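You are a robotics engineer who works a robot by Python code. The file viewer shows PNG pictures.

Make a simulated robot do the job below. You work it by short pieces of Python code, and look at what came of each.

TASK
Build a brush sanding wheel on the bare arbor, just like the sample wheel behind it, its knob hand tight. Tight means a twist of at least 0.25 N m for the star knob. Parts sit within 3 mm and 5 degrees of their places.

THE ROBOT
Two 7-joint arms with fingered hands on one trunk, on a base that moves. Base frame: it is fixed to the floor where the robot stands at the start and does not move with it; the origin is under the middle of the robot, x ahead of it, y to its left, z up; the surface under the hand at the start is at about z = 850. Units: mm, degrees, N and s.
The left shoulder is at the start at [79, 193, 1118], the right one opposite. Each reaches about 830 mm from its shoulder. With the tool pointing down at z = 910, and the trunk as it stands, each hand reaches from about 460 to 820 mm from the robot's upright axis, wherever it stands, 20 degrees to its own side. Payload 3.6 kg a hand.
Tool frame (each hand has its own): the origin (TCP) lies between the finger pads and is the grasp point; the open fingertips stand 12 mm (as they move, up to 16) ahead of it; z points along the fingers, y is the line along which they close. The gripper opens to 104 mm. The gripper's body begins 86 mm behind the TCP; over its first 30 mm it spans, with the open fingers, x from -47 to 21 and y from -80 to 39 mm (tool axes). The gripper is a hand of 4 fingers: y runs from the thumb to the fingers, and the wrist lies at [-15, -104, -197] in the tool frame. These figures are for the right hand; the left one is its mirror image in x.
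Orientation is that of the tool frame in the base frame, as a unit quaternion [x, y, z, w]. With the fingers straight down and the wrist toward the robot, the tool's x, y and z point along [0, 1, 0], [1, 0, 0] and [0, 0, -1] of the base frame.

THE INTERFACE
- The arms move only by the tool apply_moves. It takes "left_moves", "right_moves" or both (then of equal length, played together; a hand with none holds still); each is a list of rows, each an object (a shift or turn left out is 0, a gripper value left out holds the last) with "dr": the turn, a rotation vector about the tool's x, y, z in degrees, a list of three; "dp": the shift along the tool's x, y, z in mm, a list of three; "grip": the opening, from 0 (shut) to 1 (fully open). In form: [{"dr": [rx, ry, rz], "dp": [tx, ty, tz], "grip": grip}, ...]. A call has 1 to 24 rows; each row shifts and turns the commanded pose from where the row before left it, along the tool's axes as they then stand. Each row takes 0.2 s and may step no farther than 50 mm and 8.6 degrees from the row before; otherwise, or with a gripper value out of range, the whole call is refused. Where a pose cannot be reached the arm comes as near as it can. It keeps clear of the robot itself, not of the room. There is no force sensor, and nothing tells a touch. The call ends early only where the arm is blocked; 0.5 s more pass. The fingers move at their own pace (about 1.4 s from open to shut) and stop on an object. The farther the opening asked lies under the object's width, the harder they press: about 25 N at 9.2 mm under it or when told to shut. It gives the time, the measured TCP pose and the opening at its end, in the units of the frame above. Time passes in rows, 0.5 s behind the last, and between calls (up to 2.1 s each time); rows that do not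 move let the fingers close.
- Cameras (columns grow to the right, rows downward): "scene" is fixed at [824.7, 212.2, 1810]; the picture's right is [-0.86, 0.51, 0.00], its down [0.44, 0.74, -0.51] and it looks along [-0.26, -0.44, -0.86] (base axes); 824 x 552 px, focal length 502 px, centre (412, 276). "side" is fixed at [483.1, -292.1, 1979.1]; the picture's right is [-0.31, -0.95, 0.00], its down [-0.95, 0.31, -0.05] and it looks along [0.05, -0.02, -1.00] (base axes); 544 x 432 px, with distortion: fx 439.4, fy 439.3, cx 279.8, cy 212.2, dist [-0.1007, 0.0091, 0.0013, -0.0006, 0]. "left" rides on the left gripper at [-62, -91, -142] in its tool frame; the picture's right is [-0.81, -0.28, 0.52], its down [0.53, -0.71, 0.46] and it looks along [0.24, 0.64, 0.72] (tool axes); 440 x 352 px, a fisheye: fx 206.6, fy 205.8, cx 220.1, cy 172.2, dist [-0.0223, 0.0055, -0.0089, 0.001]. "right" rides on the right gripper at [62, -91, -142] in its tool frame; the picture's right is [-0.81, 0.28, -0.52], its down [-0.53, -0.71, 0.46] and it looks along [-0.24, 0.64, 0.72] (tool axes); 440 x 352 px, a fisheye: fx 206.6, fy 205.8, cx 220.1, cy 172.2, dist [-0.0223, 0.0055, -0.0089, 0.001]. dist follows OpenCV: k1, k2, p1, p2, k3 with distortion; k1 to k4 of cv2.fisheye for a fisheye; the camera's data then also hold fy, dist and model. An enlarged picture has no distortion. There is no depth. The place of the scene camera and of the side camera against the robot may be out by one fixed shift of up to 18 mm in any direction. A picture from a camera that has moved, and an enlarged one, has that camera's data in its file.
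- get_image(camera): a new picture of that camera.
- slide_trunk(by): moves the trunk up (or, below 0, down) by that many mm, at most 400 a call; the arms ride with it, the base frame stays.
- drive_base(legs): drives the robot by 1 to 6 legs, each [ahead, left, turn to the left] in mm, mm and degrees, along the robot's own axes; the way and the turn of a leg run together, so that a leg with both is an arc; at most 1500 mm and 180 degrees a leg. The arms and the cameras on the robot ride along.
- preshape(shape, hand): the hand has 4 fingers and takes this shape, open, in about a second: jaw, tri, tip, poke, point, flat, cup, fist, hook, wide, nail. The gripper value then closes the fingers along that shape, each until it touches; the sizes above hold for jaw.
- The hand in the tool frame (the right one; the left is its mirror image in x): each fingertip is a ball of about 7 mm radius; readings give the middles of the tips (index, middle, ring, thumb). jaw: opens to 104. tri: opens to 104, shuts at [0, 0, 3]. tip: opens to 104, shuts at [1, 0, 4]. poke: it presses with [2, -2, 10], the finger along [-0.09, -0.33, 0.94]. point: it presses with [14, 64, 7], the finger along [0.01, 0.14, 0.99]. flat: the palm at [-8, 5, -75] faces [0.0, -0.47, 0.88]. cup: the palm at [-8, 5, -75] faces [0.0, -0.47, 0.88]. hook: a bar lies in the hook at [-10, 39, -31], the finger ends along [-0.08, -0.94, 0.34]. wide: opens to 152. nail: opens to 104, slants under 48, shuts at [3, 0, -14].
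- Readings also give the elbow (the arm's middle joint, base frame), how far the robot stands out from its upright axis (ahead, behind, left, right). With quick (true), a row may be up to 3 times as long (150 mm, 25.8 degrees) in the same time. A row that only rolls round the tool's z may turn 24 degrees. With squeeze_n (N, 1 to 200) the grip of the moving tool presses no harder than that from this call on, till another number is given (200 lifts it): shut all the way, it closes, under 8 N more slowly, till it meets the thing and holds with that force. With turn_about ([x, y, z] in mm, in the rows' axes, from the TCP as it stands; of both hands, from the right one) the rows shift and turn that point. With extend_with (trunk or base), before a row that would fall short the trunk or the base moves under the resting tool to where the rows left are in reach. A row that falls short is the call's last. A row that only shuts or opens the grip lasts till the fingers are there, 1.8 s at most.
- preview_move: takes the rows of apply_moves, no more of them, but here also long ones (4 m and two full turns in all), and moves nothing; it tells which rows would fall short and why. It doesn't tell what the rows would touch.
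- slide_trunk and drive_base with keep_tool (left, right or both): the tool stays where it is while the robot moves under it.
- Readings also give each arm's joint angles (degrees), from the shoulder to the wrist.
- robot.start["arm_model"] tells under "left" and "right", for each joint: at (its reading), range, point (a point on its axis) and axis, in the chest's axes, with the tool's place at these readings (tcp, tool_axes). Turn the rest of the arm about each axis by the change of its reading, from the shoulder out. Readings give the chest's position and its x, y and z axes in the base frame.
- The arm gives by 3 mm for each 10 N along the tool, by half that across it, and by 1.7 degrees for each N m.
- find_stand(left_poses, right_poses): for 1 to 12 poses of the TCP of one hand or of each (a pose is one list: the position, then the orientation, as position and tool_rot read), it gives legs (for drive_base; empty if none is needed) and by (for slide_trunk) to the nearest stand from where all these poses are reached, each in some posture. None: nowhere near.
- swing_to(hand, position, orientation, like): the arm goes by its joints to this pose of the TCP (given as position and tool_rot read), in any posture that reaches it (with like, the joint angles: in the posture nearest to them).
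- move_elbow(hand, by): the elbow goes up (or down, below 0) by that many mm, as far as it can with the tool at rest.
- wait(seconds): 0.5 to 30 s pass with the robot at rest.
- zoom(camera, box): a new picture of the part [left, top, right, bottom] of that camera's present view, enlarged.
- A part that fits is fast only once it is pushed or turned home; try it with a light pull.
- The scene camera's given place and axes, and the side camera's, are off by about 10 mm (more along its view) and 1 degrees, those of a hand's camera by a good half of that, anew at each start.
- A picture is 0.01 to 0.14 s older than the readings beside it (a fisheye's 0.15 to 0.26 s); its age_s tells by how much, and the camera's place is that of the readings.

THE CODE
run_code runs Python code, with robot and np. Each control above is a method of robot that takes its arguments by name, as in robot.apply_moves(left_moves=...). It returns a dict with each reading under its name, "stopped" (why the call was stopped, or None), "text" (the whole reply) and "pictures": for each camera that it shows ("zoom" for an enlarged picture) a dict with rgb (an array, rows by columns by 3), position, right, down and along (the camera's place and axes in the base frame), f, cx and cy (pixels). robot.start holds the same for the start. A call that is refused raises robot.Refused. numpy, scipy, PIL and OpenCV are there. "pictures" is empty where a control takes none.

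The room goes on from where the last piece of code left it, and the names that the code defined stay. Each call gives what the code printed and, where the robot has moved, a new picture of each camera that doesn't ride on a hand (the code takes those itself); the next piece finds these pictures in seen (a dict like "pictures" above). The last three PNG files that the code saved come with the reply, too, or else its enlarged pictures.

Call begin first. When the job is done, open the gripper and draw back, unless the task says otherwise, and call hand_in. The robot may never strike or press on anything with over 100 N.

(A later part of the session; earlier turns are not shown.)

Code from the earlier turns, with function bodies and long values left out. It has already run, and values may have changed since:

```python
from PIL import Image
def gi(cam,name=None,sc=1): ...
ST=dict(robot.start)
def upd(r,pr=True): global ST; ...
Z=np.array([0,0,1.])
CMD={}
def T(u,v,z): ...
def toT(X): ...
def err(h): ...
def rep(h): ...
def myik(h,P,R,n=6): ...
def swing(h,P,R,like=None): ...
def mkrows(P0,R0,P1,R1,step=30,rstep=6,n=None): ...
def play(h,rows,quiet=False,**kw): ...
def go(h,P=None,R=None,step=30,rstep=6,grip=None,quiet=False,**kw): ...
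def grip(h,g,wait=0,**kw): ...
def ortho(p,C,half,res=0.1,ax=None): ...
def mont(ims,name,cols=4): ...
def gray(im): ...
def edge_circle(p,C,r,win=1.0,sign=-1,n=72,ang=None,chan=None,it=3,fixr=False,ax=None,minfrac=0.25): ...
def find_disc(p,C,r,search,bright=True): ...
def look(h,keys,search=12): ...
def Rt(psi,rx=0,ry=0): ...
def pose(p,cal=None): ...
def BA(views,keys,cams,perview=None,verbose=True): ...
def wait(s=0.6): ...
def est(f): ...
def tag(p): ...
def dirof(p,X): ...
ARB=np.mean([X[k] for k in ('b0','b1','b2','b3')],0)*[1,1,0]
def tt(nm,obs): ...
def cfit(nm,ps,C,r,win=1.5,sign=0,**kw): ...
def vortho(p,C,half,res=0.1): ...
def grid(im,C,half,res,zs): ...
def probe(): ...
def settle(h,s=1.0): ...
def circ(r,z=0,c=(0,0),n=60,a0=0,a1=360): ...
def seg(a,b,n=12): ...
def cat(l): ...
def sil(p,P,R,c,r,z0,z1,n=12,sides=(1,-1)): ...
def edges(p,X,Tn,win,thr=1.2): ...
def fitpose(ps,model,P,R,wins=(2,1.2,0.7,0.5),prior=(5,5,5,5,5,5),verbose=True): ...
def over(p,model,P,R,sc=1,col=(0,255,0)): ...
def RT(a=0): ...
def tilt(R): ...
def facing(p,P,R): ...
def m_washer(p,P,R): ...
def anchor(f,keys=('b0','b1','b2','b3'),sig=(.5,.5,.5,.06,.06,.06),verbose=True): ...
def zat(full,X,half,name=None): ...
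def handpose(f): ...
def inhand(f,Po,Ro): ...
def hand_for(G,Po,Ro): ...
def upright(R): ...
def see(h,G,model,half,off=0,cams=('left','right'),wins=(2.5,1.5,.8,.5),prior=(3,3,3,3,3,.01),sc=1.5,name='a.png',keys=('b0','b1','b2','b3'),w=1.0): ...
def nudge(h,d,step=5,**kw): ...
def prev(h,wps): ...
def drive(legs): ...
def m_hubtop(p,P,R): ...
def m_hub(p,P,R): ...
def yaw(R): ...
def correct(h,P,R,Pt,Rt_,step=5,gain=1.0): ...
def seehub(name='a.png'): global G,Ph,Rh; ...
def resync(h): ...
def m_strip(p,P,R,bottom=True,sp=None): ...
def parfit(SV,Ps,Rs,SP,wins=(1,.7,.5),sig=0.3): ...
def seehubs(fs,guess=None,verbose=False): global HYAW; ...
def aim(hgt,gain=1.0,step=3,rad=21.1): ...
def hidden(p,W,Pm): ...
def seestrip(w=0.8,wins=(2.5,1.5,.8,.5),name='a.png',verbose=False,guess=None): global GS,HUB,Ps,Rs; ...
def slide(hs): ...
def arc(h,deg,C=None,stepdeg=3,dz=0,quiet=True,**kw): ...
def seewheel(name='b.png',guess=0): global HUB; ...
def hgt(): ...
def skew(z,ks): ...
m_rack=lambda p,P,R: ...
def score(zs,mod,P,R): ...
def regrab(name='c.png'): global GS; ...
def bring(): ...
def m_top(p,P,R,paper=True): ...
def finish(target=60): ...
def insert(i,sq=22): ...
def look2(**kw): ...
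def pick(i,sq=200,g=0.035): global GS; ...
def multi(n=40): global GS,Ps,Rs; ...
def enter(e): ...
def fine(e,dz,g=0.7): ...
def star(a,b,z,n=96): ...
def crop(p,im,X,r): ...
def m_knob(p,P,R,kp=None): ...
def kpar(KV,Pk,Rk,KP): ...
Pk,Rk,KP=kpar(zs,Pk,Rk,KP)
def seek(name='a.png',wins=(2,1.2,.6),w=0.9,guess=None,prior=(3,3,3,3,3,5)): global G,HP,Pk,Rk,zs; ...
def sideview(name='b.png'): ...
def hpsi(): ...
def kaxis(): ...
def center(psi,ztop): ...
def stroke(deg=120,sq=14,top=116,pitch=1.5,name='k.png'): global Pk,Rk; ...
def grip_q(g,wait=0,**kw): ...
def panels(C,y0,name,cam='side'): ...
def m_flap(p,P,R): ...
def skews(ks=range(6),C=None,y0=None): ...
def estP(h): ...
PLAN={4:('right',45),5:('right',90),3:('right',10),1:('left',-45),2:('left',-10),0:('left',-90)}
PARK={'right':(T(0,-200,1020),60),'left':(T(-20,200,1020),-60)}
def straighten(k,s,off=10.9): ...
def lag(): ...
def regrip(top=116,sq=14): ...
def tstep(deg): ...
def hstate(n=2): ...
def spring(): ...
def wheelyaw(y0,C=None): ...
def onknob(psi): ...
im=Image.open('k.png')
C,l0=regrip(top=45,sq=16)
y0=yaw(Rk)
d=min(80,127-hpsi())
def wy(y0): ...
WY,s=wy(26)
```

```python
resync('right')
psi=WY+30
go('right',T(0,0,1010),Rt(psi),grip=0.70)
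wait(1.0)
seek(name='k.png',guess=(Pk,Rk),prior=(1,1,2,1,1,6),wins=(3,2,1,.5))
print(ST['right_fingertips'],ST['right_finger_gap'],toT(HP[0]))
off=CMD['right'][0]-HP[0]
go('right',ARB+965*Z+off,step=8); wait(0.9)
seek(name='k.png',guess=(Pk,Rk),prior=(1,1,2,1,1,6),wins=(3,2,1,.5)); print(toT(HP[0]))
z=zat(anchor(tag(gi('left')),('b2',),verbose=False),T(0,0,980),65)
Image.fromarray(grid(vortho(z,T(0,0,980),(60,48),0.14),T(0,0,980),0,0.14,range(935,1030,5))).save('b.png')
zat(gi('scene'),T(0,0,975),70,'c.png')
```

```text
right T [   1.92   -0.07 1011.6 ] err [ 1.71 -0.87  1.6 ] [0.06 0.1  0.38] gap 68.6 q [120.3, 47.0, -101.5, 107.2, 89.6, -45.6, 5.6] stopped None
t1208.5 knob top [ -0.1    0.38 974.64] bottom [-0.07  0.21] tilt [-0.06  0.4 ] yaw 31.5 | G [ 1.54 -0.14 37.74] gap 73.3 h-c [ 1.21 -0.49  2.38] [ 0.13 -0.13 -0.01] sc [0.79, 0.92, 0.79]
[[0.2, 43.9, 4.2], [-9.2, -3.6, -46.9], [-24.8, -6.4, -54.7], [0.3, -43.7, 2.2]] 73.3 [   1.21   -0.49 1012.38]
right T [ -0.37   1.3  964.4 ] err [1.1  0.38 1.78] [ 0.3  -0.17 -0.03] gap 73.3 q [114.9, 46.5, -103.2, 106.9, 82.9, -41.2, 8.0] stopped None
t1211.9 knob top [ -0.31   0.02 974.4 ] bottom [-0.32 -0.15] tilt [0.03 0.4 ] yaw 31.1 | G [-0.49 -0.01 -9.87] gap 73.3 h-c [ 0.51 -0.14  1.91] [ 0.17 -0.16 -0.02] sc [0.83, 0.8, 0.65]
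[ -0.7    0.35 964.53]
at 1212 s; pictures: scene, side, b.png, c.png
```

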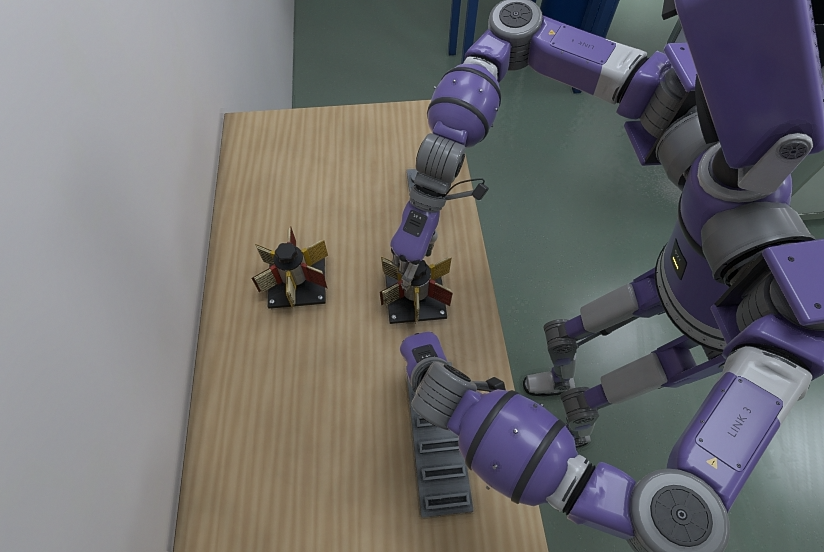

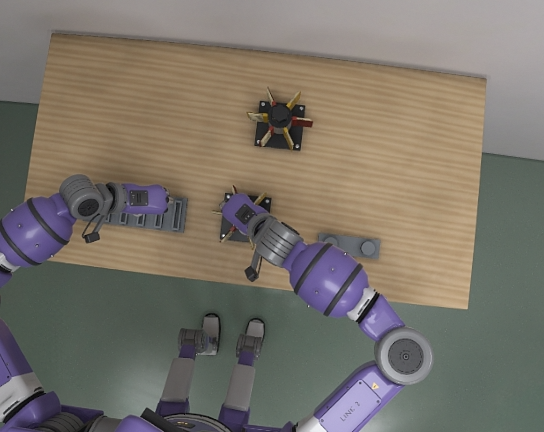

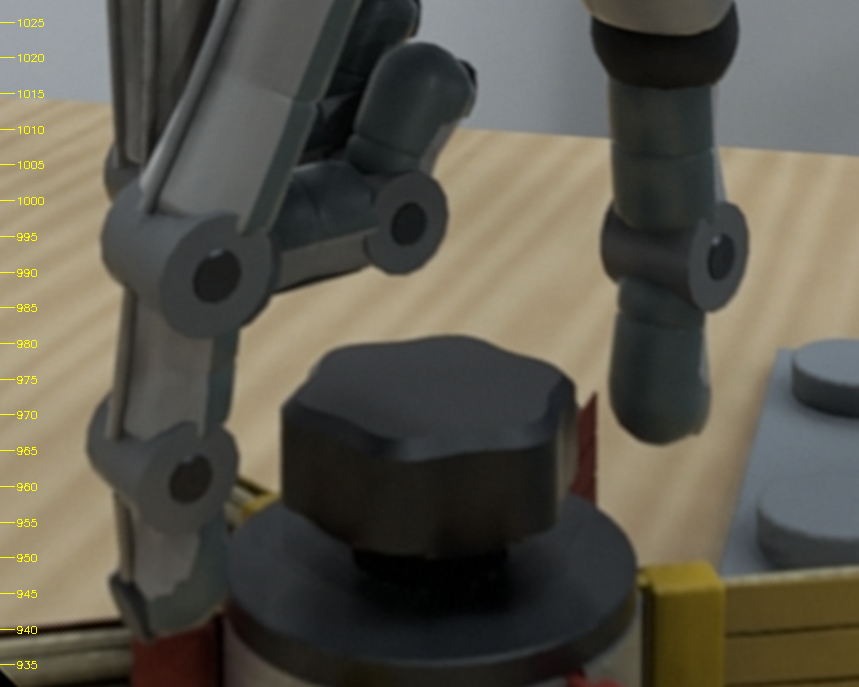

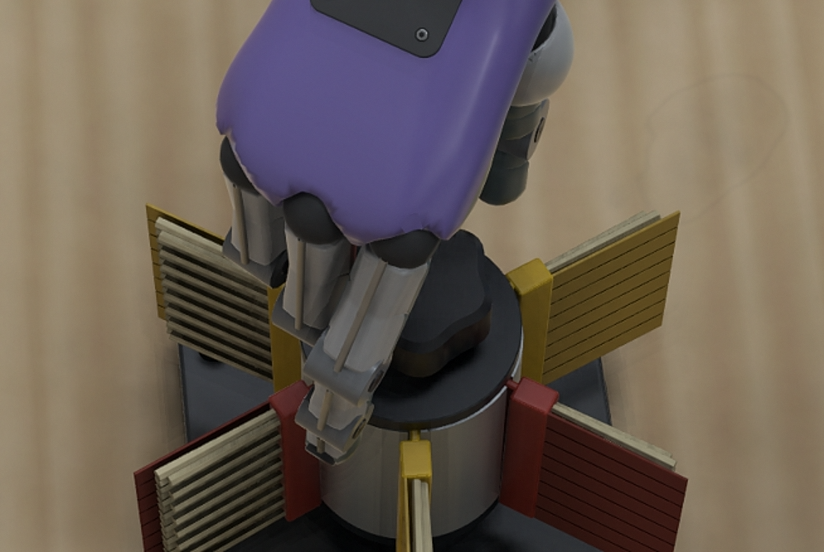

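```python
nudge('right',[0,0,55],15)
go('right',PARK['right'][0],Rt(PARK['right'][1]))
upd(robot.preshape(shape='poke',hand='right'),False); wait(0.5); resync('right')
print(PLAN, ST['right_fingertips'], ST['left_fingertips'], ST['left_shape'])
print(wy(WY))
```

```text
right T [   1.69 -199.4  1021.  ] err [ 1.78 -0.17  1.  ] [ 0.25 -0.26  0.29] gap 73.3 q [117.8, 69.1, -96.7, 95.4, 115.1, -57.6, -41.1] stopped None
{4: ('right', 45), 5: ('right', 90), 3: ('right', 10), 1: ('left', -45), 2: ('left', -10), 0: ('left', -90)} [[1.9, 1.0, 3.7], [-8.9, -4.4, -47.4], [-24.5, -7.3, -54.2], [6.0, -3.3, -41.4]] [[-1.9, 1.5, 3.1], [8.7, -3.1, -46.8], [25.2, -6.5, -55.2], [-5.4, -2.3, -40.7]] poke
(25.5, [0.4, 0.6, 0.2, -0.8, 0.8, 0.0])
at 1218 s; pictures: scene, side, 5190_zoom.png, 5191_zoom.png, 5192_zoom.png
```

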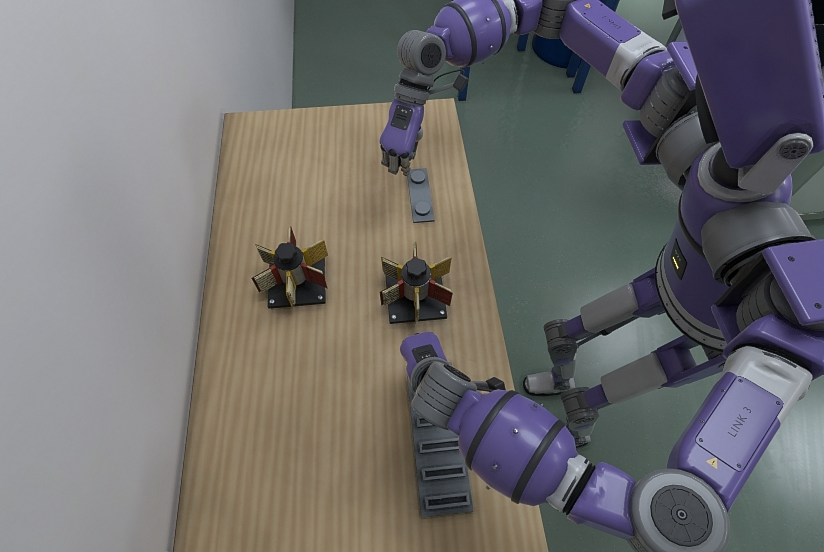

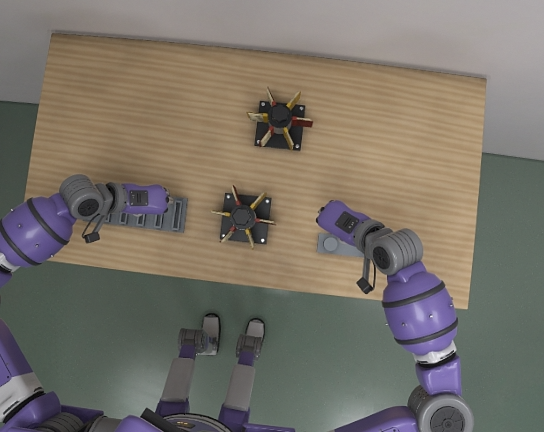

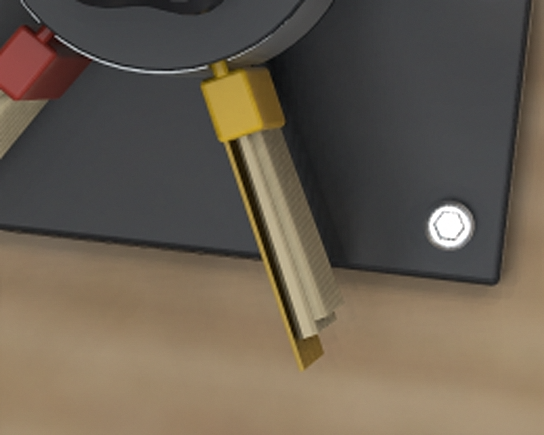

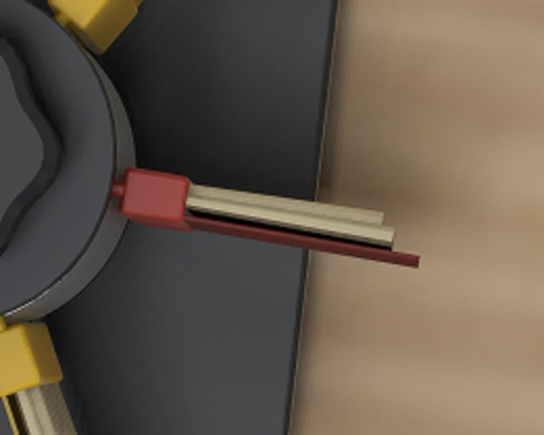

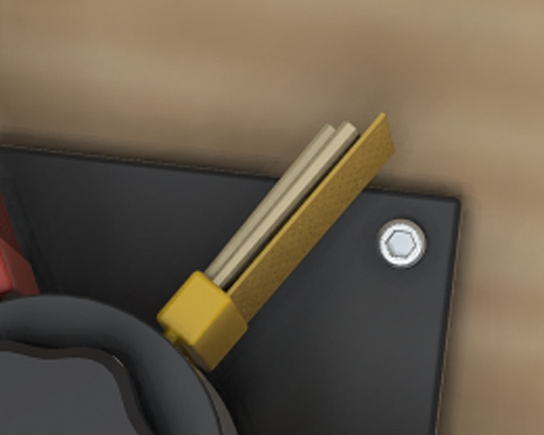

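```python
S0=np.array([0.4,0.6,0.2,-0.8,0.8,0.0])
def wy2(y0,ks=(0,1,2)):
    for i in range(3):
        s=np.array(skews(ks,y0=y0))-S0[list(ks)]; y0=y0+np.mean(s)/1.5
        if abs(np.mean(s))<0.5: break
    return round(float(y0),1),s.round(1)
h='right'; k=4; R=RT(WY+60*k); Rh_=Rt(45); tip=np.array([2.6,0.8,3.0])
at=lambda y,z: T(0,0.1,z)+R@[73,y,0]-Rh_@tip
go(h,at(-19.6,1010),Rh_,quiet=True); go(h,at(-19.6,960),step=12,quiet=True); go(h,at(-19.6,940),step=6,quiet=True)
go(h,at(-16,940),step=2,quiet=True); wait(0.6)
d=at(-10.6,940)-estP(h); d[2]=0; go(h,CMD[h][0]+d,step=0.7,quiet=True); wait(0.6)
Cc=(ARB+CMD[h][0]-estP(h))*[1,1,0]
y=WY; tot=0
for i in range(6):
    dg=min(4,36.3-y)
    arc(h,dg,C=Cc,stepdeg=0.5); tot+=dg; wait(0.5)
    y,s=wy2(y+ (0 if i==0 else dg*0.7)); print('finger',round(tot,1),'wheel',y,s,err(h)[0].round(1))
    if y>35.6 or tot-(y-WY)>9: break
zat(gi('scene'),T(0,-40,945),80,'c.png'); zat(tag(gi(h)),T(0,0,940)+RT(y+240)@[55,0,0],40,'b.png')
```

```text
finger 4 wheel 25.6 [0.2 0.4 0.4] [ 0.6 -0.1  1.7]
finger 8 wheel 32.3 [ 0.2 -0.2 -0.2] [-0.4 -0.9  1.1]
finger 12 wheel 34.1 [0.4 0.  0. ] [ 1.5 -2.1  1.7]
finger 14.2 wheel 38.5 [ 0.2 -0.2 -0.2] [ 1.3 -1.2  1.6]
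at 1235 s; pictures: scene, side, c.png, b.png
```

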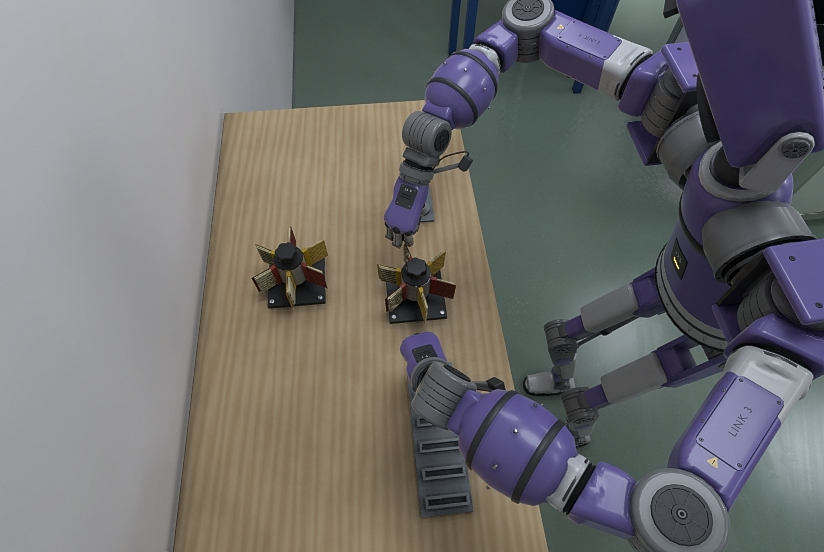

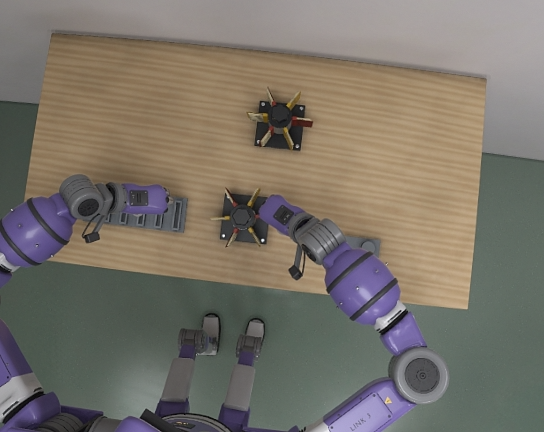

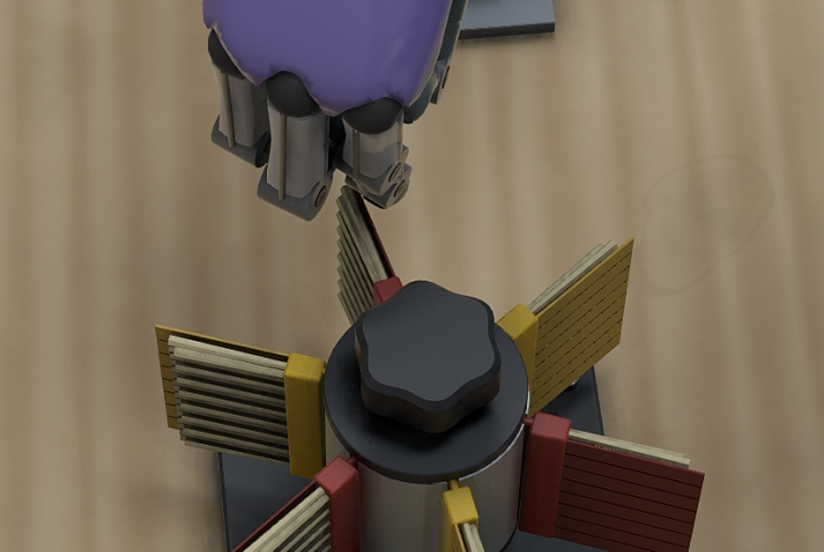

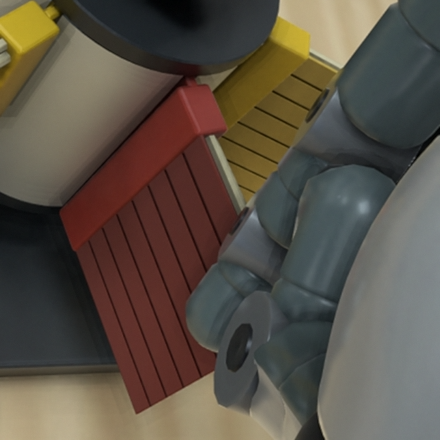

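```python
arc(h,-7,C=Cc,stepdeg=1.5); go(h,CMD[h][0]+70*Z,step=15,quiet=True)
go(h,PARK[h][0],Rt(PARK[h][1]),quiet=True); wait(0.8)
WY,s=wy2(38.5); print(WY,skews())
zs_=panels(T(0,0.1,944.5),WY,'a.png')
```

```text
38.5 [0.6, 0.4, 0.0, -0.6, 5.2, 1.0]
at 1240 s; pictures: scene, side, a.png
```

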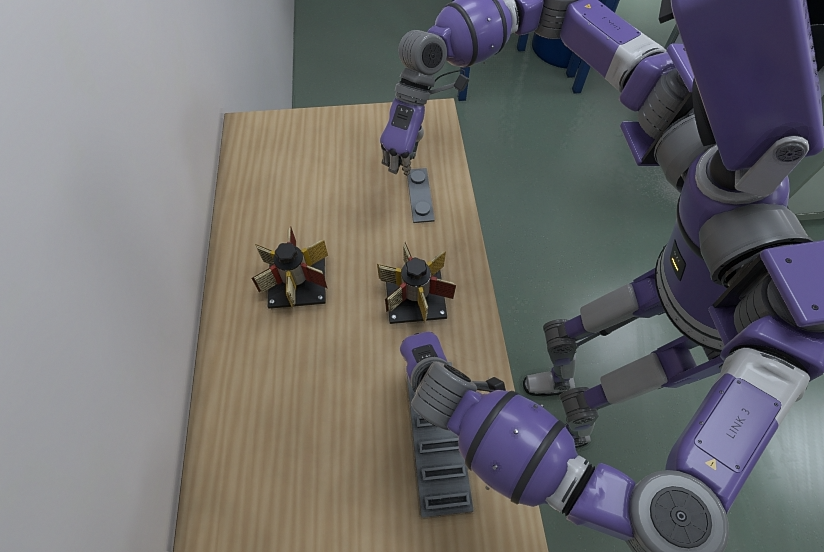

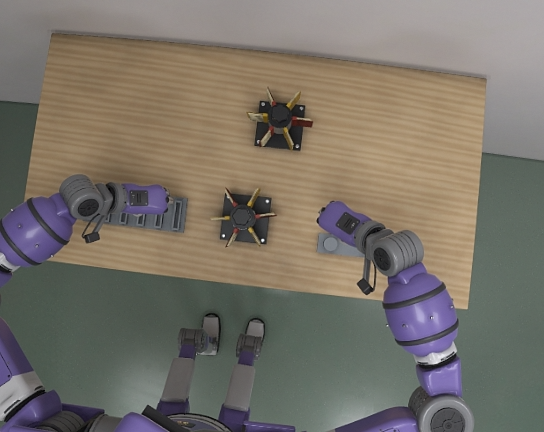

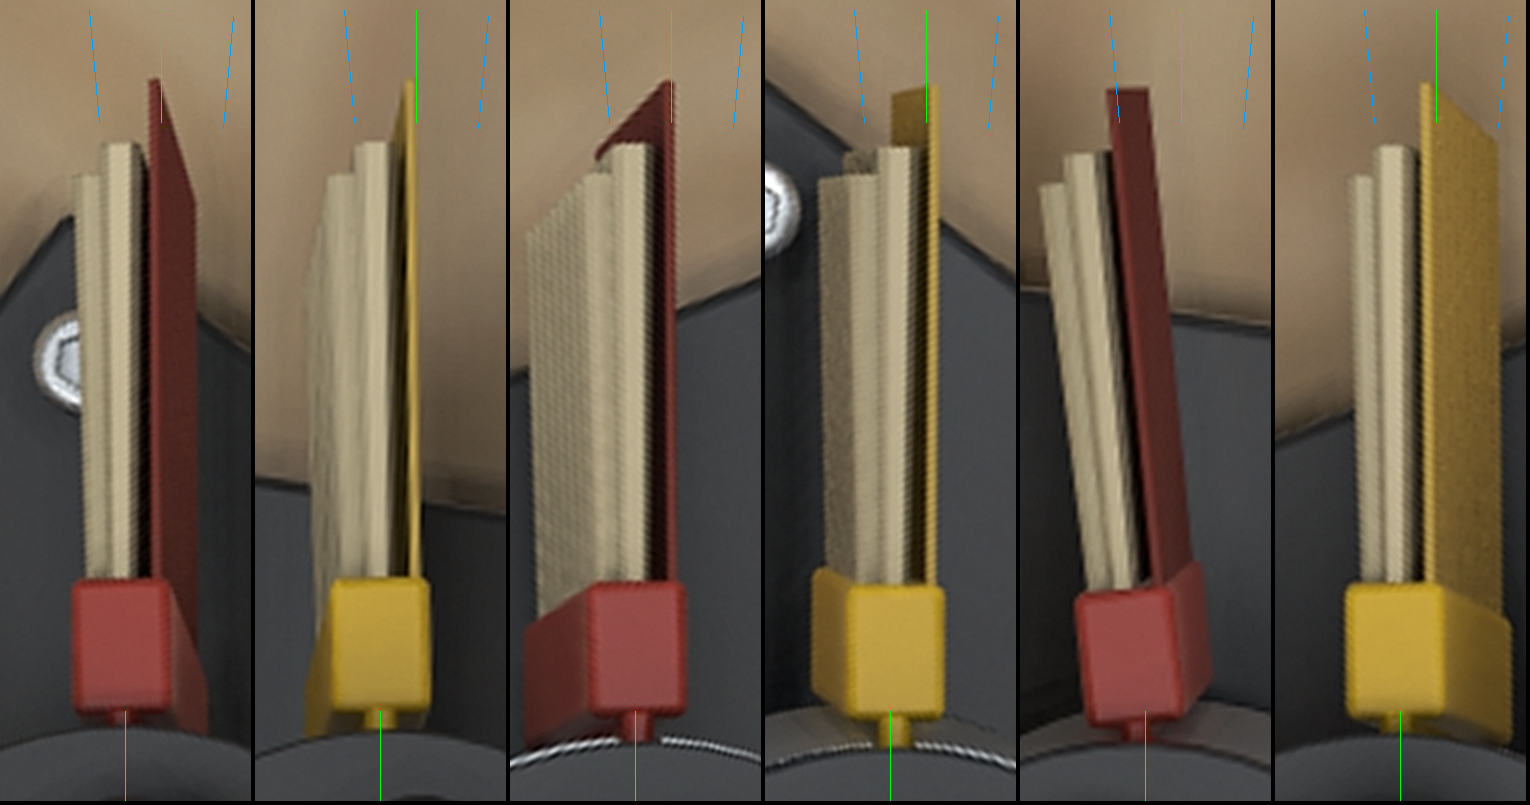

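```python
resync('right')
s1,im=straighten(4,5.2,off=10.6); Image.fromarray(im).save('b.png')
WY,s=wy2(WY); print(WY,skews())
zs_=panels(T(0,0.1,944.5),WY,'a.png')
```

```text
strip 4 was 5.2 now 1.0 finger error [ 0.73  0.73 -1.62]
38.5 [0.6, 0.4, 0.0, -0.6, 1.0, 1.0]
at 1253 s; pictures: scene, side, b.png, a.png
```

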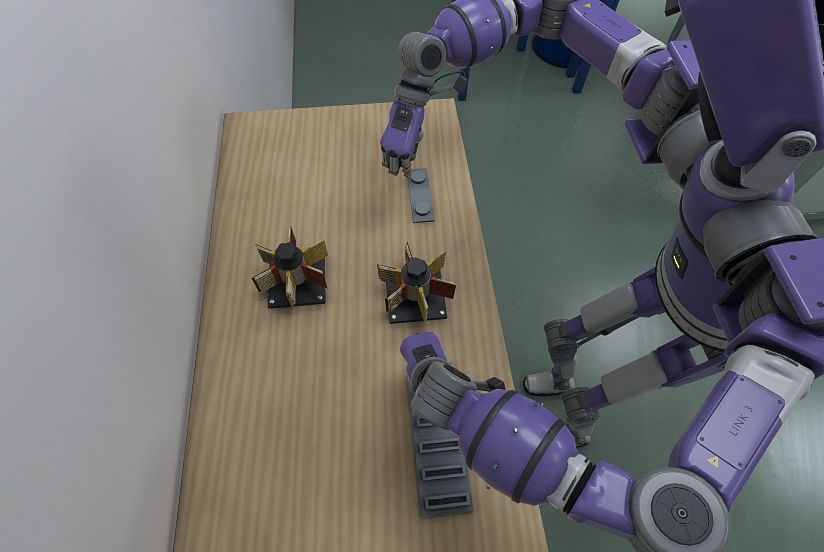

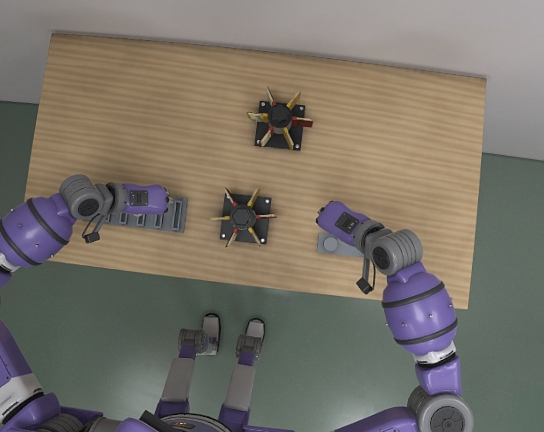

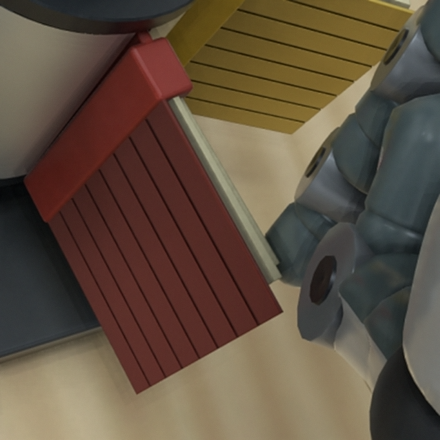

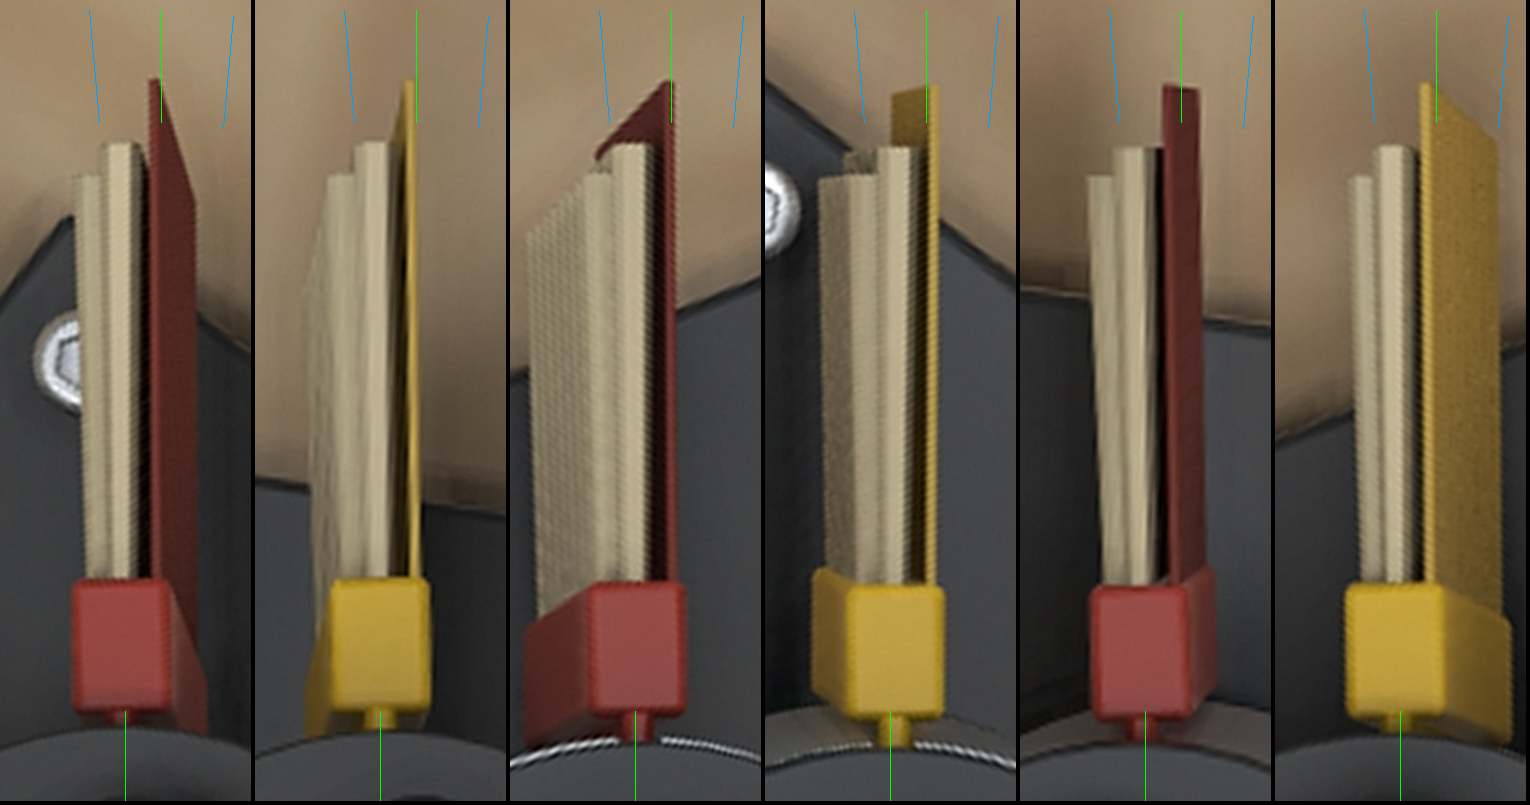

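```python
upd(robot.preshape(shape='tri',hand='right'),False); grip_q(0.56); wait(0.5)
print(ST['right_fingertips'],ST['right_finger_gap'])
onknob(110)
C,l0=regrip(top=115,sq=22)
sc=seek(name='k.png',guess=(Pk,Rk),prior=(1,1,2,1,1,6),wins=(3,2,1,.5))
for i in range(5):
    y0=yaw(Rk); arc('right',-20,C=C,stepdeg=5,dz=-0.08)
    sc=seek(name='k.png',guess=(Pk,RT(y0-16)),prior=(1,1,2,1,1,8),wins=(3,2,1,.5))
    t=(y0-yaw(Rk)+180)%360-180
    print(f'  psi {hpsi():.1f} knob {t:.1f} lag {lag().round(2)} gap {ST["right_finger_gap"]} {ST["stopped"]}')
    if lag()[2]>1.7: break
im=Image.open('k.png'); im.resize((im.width*2//3,im.height*2//3)).save('c.png')
spring()
```

```text
[[9.2, 36.4, 4.2], [-8.4, 36.2, 3.8], [-24.5, -7.3, -54.2], [-0.3, -36.3, 2.9]] 57.8
t1260.2 knob top [ -0.    -0.09 974.41] bottom [ 0.03 -0.23] tilt [-0.07  0.34] yaw 31.2 | G [-0.66 -0.39 47.83] gap 57.8 h-c [-0.81 -0.21  2.24] [ 0.26 -0.19  0.04] sc [0.81, 0.88, 0.6]
t1263.4 knob top [ -0.01  -0.01 974.29] bottom [-0.1   0.15] tilt [ 0.21 -0.4 ] yaw 31.4 | G [ 1.    1.72 -4.52] gap 57.8 h-c [ 0.71 -1.48  2.91] [ 0.24 -0.2   0.04] sc [0.4, 0.84, 0.51]
open lag [ 0.35 -0.09  0.16] psi 121.4
closed lag [ 0.24 -0.1   0.04] gap 30.1
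t1268.2 knob top [ -0.32   0.24 974.3 ] bottom [-0.09  0.19] tilt [-0.55  0.11] yaw 31.5 | G [ 0.01 -0.63 -5.68] gap 29.4 h-c [ 0.38 -1.18  2.55] [ 0.29 -0.17  0.08] sc [0.52, 0.66, 0.45]
t1270.3 knob top [ -0.21   0.22 974.05] bottom [-0.18  0.37] tilt [-0.07 -0.36] yaw 15.6 | G [-0.35 -0.91 -5.51] gap 29.3 h-c [ 0.1  -1.11  2.54] [ 0.32 -0.18  0.32] sc [0.49, 0.65, 0.47]
  psi 101.4 knob 15.9 lag [ 0.33 -0.15  0.42] gap 29.3 None
t1272.4 knob top [ -0.18   0.15 974.46] bottom [-0.06 -0.02] tilt [-0.28  0.4 ] yaw -3.8 | G [-0.44 -0.87 -5.54] gap 28.7 h-c [ 0.09 -1.18  3.  ] [ 0.4  -0.17  0.36] sc [0.64, 0.7, 0.37]
  psi 81.4 knob 19.4 lag [ 0.44 -0.13  0.39] gap 28.7 None
t1274.5 knob top [ -0.34  -0.09 974.15] bottom [-0.41 -0.26] tilt [0.16 0.41] yaw -23.3 | G [-0.51 -1.49 -6.52] gap 28.8 h-c [ 0.22 -0.81  1.8 ] [ 0.33 -0.23  0.71] sc [0.56, 0.7, 0.58]
  psi 61.4 knob 19.5 lag [ 0.41 -0.21  0.71] gap 28.8 None
t1276.5 knob top [ -0.06   0.71 974.84] bottom [-0.08  0.68] tilt [0.06 0.07] yaw -42.1 | G [-0.53 -1.35 -5.73] gap 28.7 h-c [ 0.65 -0.2   3.35] [ 0.38 -0.3   0.5 ] sc [0.65, 0.71, 0.58]
  psi 41.4 knob 18.8 lag [ 0.37 -0.27  0.52] gap 28.7 None
t1278.6 knob top [ -0.19   0.22 974.36] bottom [-0.22  0.06] tilt [0.07 0.36] yaw -57.6 | G [-0.91 -0.99 -6.19] gap 28.3 h-c [ 0.23 -0.64  2.49] [ 0.11 -0.33  0.67] sc [0.77, 0.66, 0.72]
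  psi 21.4 knob 15.5 lag [ 0.15 -0.33  0.68] gap 28.3 None
loaded [  0.4    1.45 968.17   0.11  -0.33   0.67] [ 0.15 -0.33  0.68]
free   [  0.51  -0.63 968.75   0.01  -0.13   0.31] [-0.   -0.16  0.36]
joints [-0.1 -0.1  0.  -0.1 -0.1  0.3 -0.2]
tips loaded [[  9.   20.2   3.7]
 [ -7.8  22.    3.4]
 [-24.3  -3.8 -66.2]
 [  0.1 -24.2   3.4]]
t1281.0 knob top [ -0.08   0.17 974.31] bottom [-0.02  0.03] tilt [-0.14  0.35] yaw -57.4 | G [ 0.97 -0.24 -5.57] gap 57.8 h-c [ 0.33 -2.73  3.06] [ 0.01 -0.13  0.31] sc [0.82, 0.7, 0.93]
at 1281 s; pictures: scene, side, c.png
```

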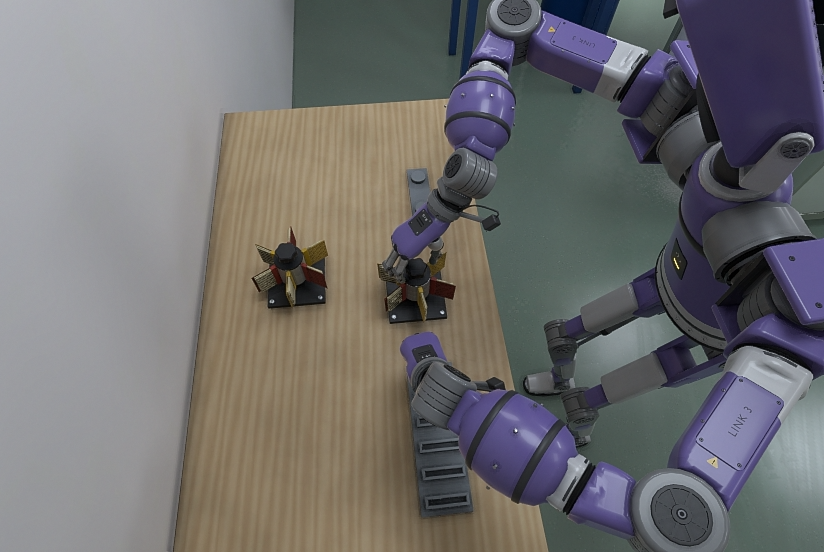

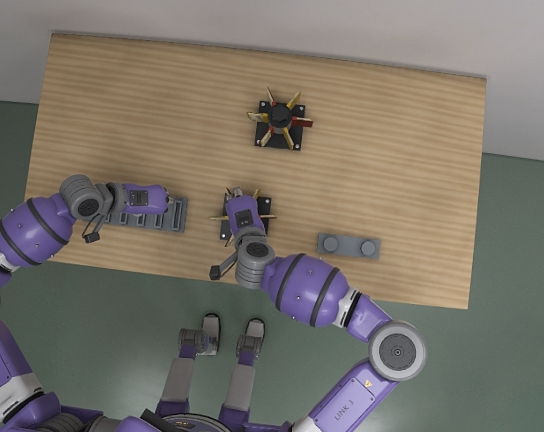

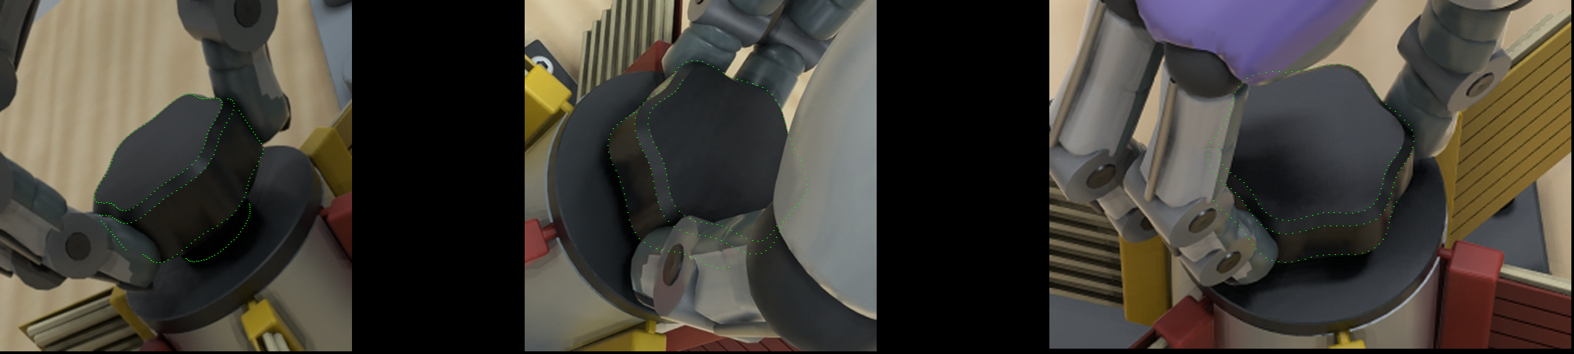

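```python
C,l0=regrip(top=93,sq=25)
sc=seek(name='k.png',guess=(Pk,Rk),prior=(1,1,2,1,1,6),wins=(3,2,1,.5))
for i in range(8):
    y0=yaw(Rk); arc('right',-10,C=C,stepdeg=2.5,dz=-0.04)
    sc=seek(name='k.png',guess=(Pk,RT(y0-6)),prior=(1,1,2,1,1,6),wins=(3,2,1,.5))
    t=(y0-yaw(Rk)+180)%360-180
    print(f'  psi {hpsi():.1f} knob {t:.1f} lag {lag().round(2)} gap {ST["right_finger_gap"]} {ST["stopped"]}')
    if (i>1 and t<2) or lag()[2]-l0[2]>1.45 or yaw(Rk)<-107: break
im=Image.open('k.png'); im.resize((im.width*2//3,im.height*2//3)).save('c.png')
spring()
```

```text
open lag [ 0.65 -0.24  0.04] psi 92.6
closed lag [ 0.63 -0.36 -0.09] gap 28.9
t1287.7 knob top [ -0.08   0.13 973.71] bottom [-0.5  -0.09] tilt [1.01 0.51] yaw -57.2 | G [ 0.39 -1.93 -4.91] gap 26.5 h-c [ 0.58 -1.18  2.87] [ 0.76 -0.3  -0.16] sc [0.57, 0.67, 0.45]
t1289.8 knob top [ -0.28   0.75 974.49] bottom [0.04 0.26] tilt [-0.77  1.16] yaw -58.0 | G [-0.44 -1.84 -5.13] gap 25.3 h-c [-0.43 -0.59  3.46] [ 0.45 -0.09  0.76] sc [0.57, 0.53, 0.44]
  psi 82.6 knob 0.7 lag [ 0.47 -0.02  0.73] gap 25.3 None
t1291.7 knob top [  0.01   0.23 974.1 ] bottom [-0.   -0.01] tilt [0.03 0.58] yaw -67.0 | G [-0.89 -2.43 -5.2 ] gap 25.4 h-c [-0.31 -0.28  3.06] [ 0.44 -0.52  1.06] sc [0.7, 0.6, 0.42]
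  psi 72.6 knob 9.0 lag [ 0.41 -0.53  1.09] gap 25.4 None
t1293.9 knob top [ -0.08   0.17 973.85] bottom [-0.23 -0.04] tilt [0.37 0.51] yaw -75.5 | G [-1.32 -2.49 -5.11] gap 25.8 h-c [-0.56  0.02  2.93] [ 0.24 -0.25  0.99] sc [0.67, 0.61, 0.46]
  psi 62.6 knob 8.6 lag [ 0.26 -0.25  0.98] gap 25.8 None
t1296.0 knob top [ -0.3    0.14 973.91] bottom [-0.2  0.1] tilt [-0.22  0.08] yaw -83.6 | G [-1.74 -2.38 -5.15] gap 25.5 h-c [-0.9   0.36  3.02] [ 0.71 -0.49  0.93] sc [0.66, 0.63, 0.56]
  psi 52.6 knob 8.0 lag [ 0.69 -0.41  0.87] gap 25.5 None
t1297.9 knob top [ -0.22   0.23 974.01] bottom [0.19 0.3 ] tilt [-0.96 -0.17] yaw -92.4 | G [-1.32 -3.42 -4.91] gap 25.7 h-c [0.55 1.04 3.39] [ 0.57 -0.48  1.19] sc [0.61, 0.32, 0.52]
  psi 42.6 knob 8.9 lag [ 0.56 -0.4   1.11] gap 25.7 None
t1300.0 knob top [ -0.23   0.06 973.87] bottom [-0.11 -0.01] tilt [-0.28  0.17] yaw -97.3 | G [-1.16 -1.88 -5.12] gap 25.7 h-c [-0.22 -0.21  3.06] [ 0.44 -0.35  1.16] sc [0.74, 0.68, 0.67]
  psi 32.6 knob 4.9 lag [ 0.51 -0.29  1.14] gap 25.7 None
t1302.2 knob top [ -0.14  -0.09 973.74] bottom [-0.01 -0.23] tilt [-0.3   0.32] yaw -102.3 | G [-0.68 -1.81 -4.19] gap 24.9 h-c [ 0.23 -0.74  3.89] [ 0.57 -0.35  1.23] sc [0.81, 0.32, 0.74]
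  psi 22.6 knob 5.1 lag [ 0.64 -0.34  1.08] gap 24.9 None
t1304.3 knob top [ -0.02  -0.11 973.94] bottom [ 0.03 -0.34] tilt [-0.11  0.54] yaw -104.8 | G [-6.41 -4.94 -5.04] gap 20.8 h-c [2.29 5.56 3.38] [ 0.44 -0.72  0.77] sc [0.67, 0.51, 0.64]
  psi 12.6 knob 2.5 lag [ 0.49 -0.78  0.77] gap 20.8 None
loaded [  3.32   7.32 969.01   0.44  -0.72   0.77] [ 0.49 -0.78  0.77]
free   [  1.76  -0.53 968.58   0.34  -0.35   0.27] [ 0.45 -0.37  0.2 ]
joints [-0.2 -0.7  0.1 -0.3 -0.3  0.4  0.4]
tips loaded [[  8.3  12.8   3. ]
 [ -9.6  17.5   4.2]
 [-24.5  -3.9 -65.6]
 [ 18.   -6.1  -2.9]]
t1306.6 knob top [ -0.09  -0.09 974.08] bottom [-0.15 -0.23] tilt [0.14 0.33] yaw -104.9 | G [ 0.89 -1.66 -5.5 ] gap 58.2 h-c [ 0.7  -2.31  2.94] [ 0.34 -0.35  0.27] sc [0.86, 0.84, 0.91]
at 1307 s; pictures: scene, side, c.png
```

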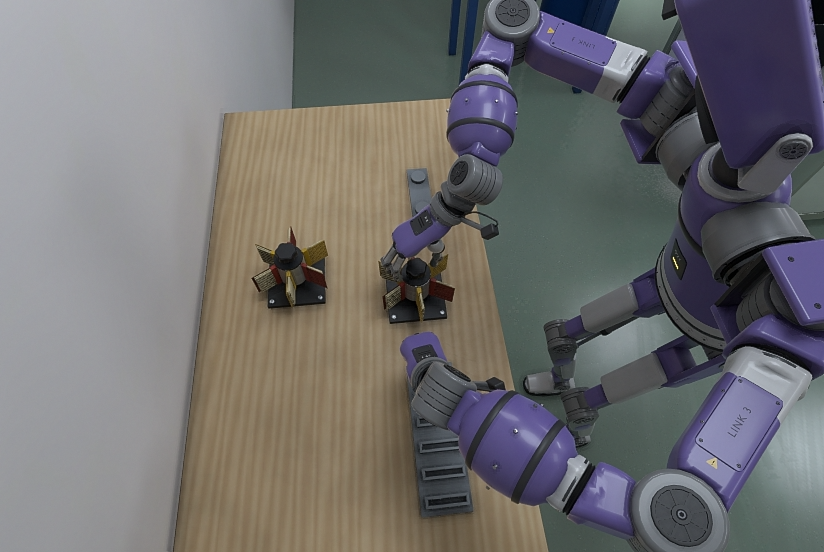

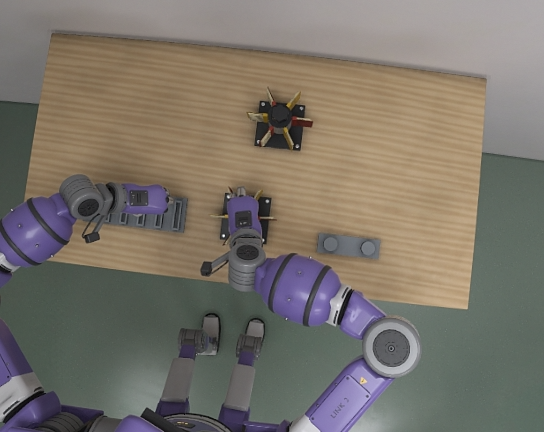

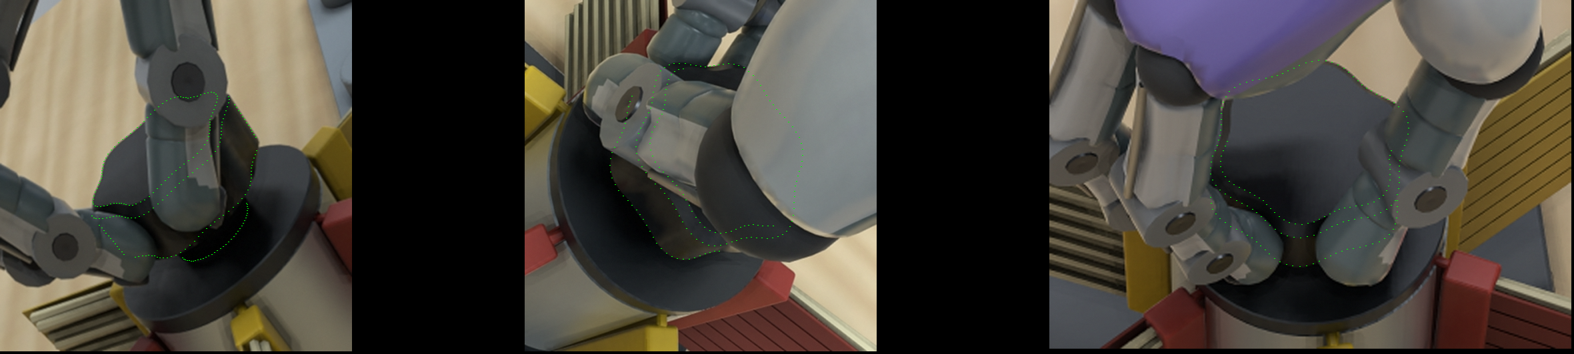

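```python
print(ST['right_fingertips'])
resync('right'); nudge('right',[0,0,60],20)
go('right',PARK['right'][0],Rt(PARK['right'][1])); wait(0.8)
WY,s=wy2(35); print(WY,skews())
zs_=panels(T(0,0.1,944.5),WY,'a.png')
sideview('b.png')
zat(gi('side'),T(125,-30,945),230,'c.png')
```

```text
[[9.7, 37.0, 3.9], [-9.2, 36.7, 4.4], [-25.8, -6.4, -55.5], [-0.1, -36.6, 3.0]]
right T [   1.56 -200.56 1018.1 ] err [ 1.18 -1.17 -1.9 ] [ 0.51 -0.26  0.19] gap 58.2 q [124.7, 69.1, -105.3, 95.7, 118.1, -55.0, -42.6] stopped None
33.1 [0.6, 0.6, 0.0, -0.6, 1.4, 1.2]
at 1311 s; pictures: scene, side, a.png, b.png, c.png
```

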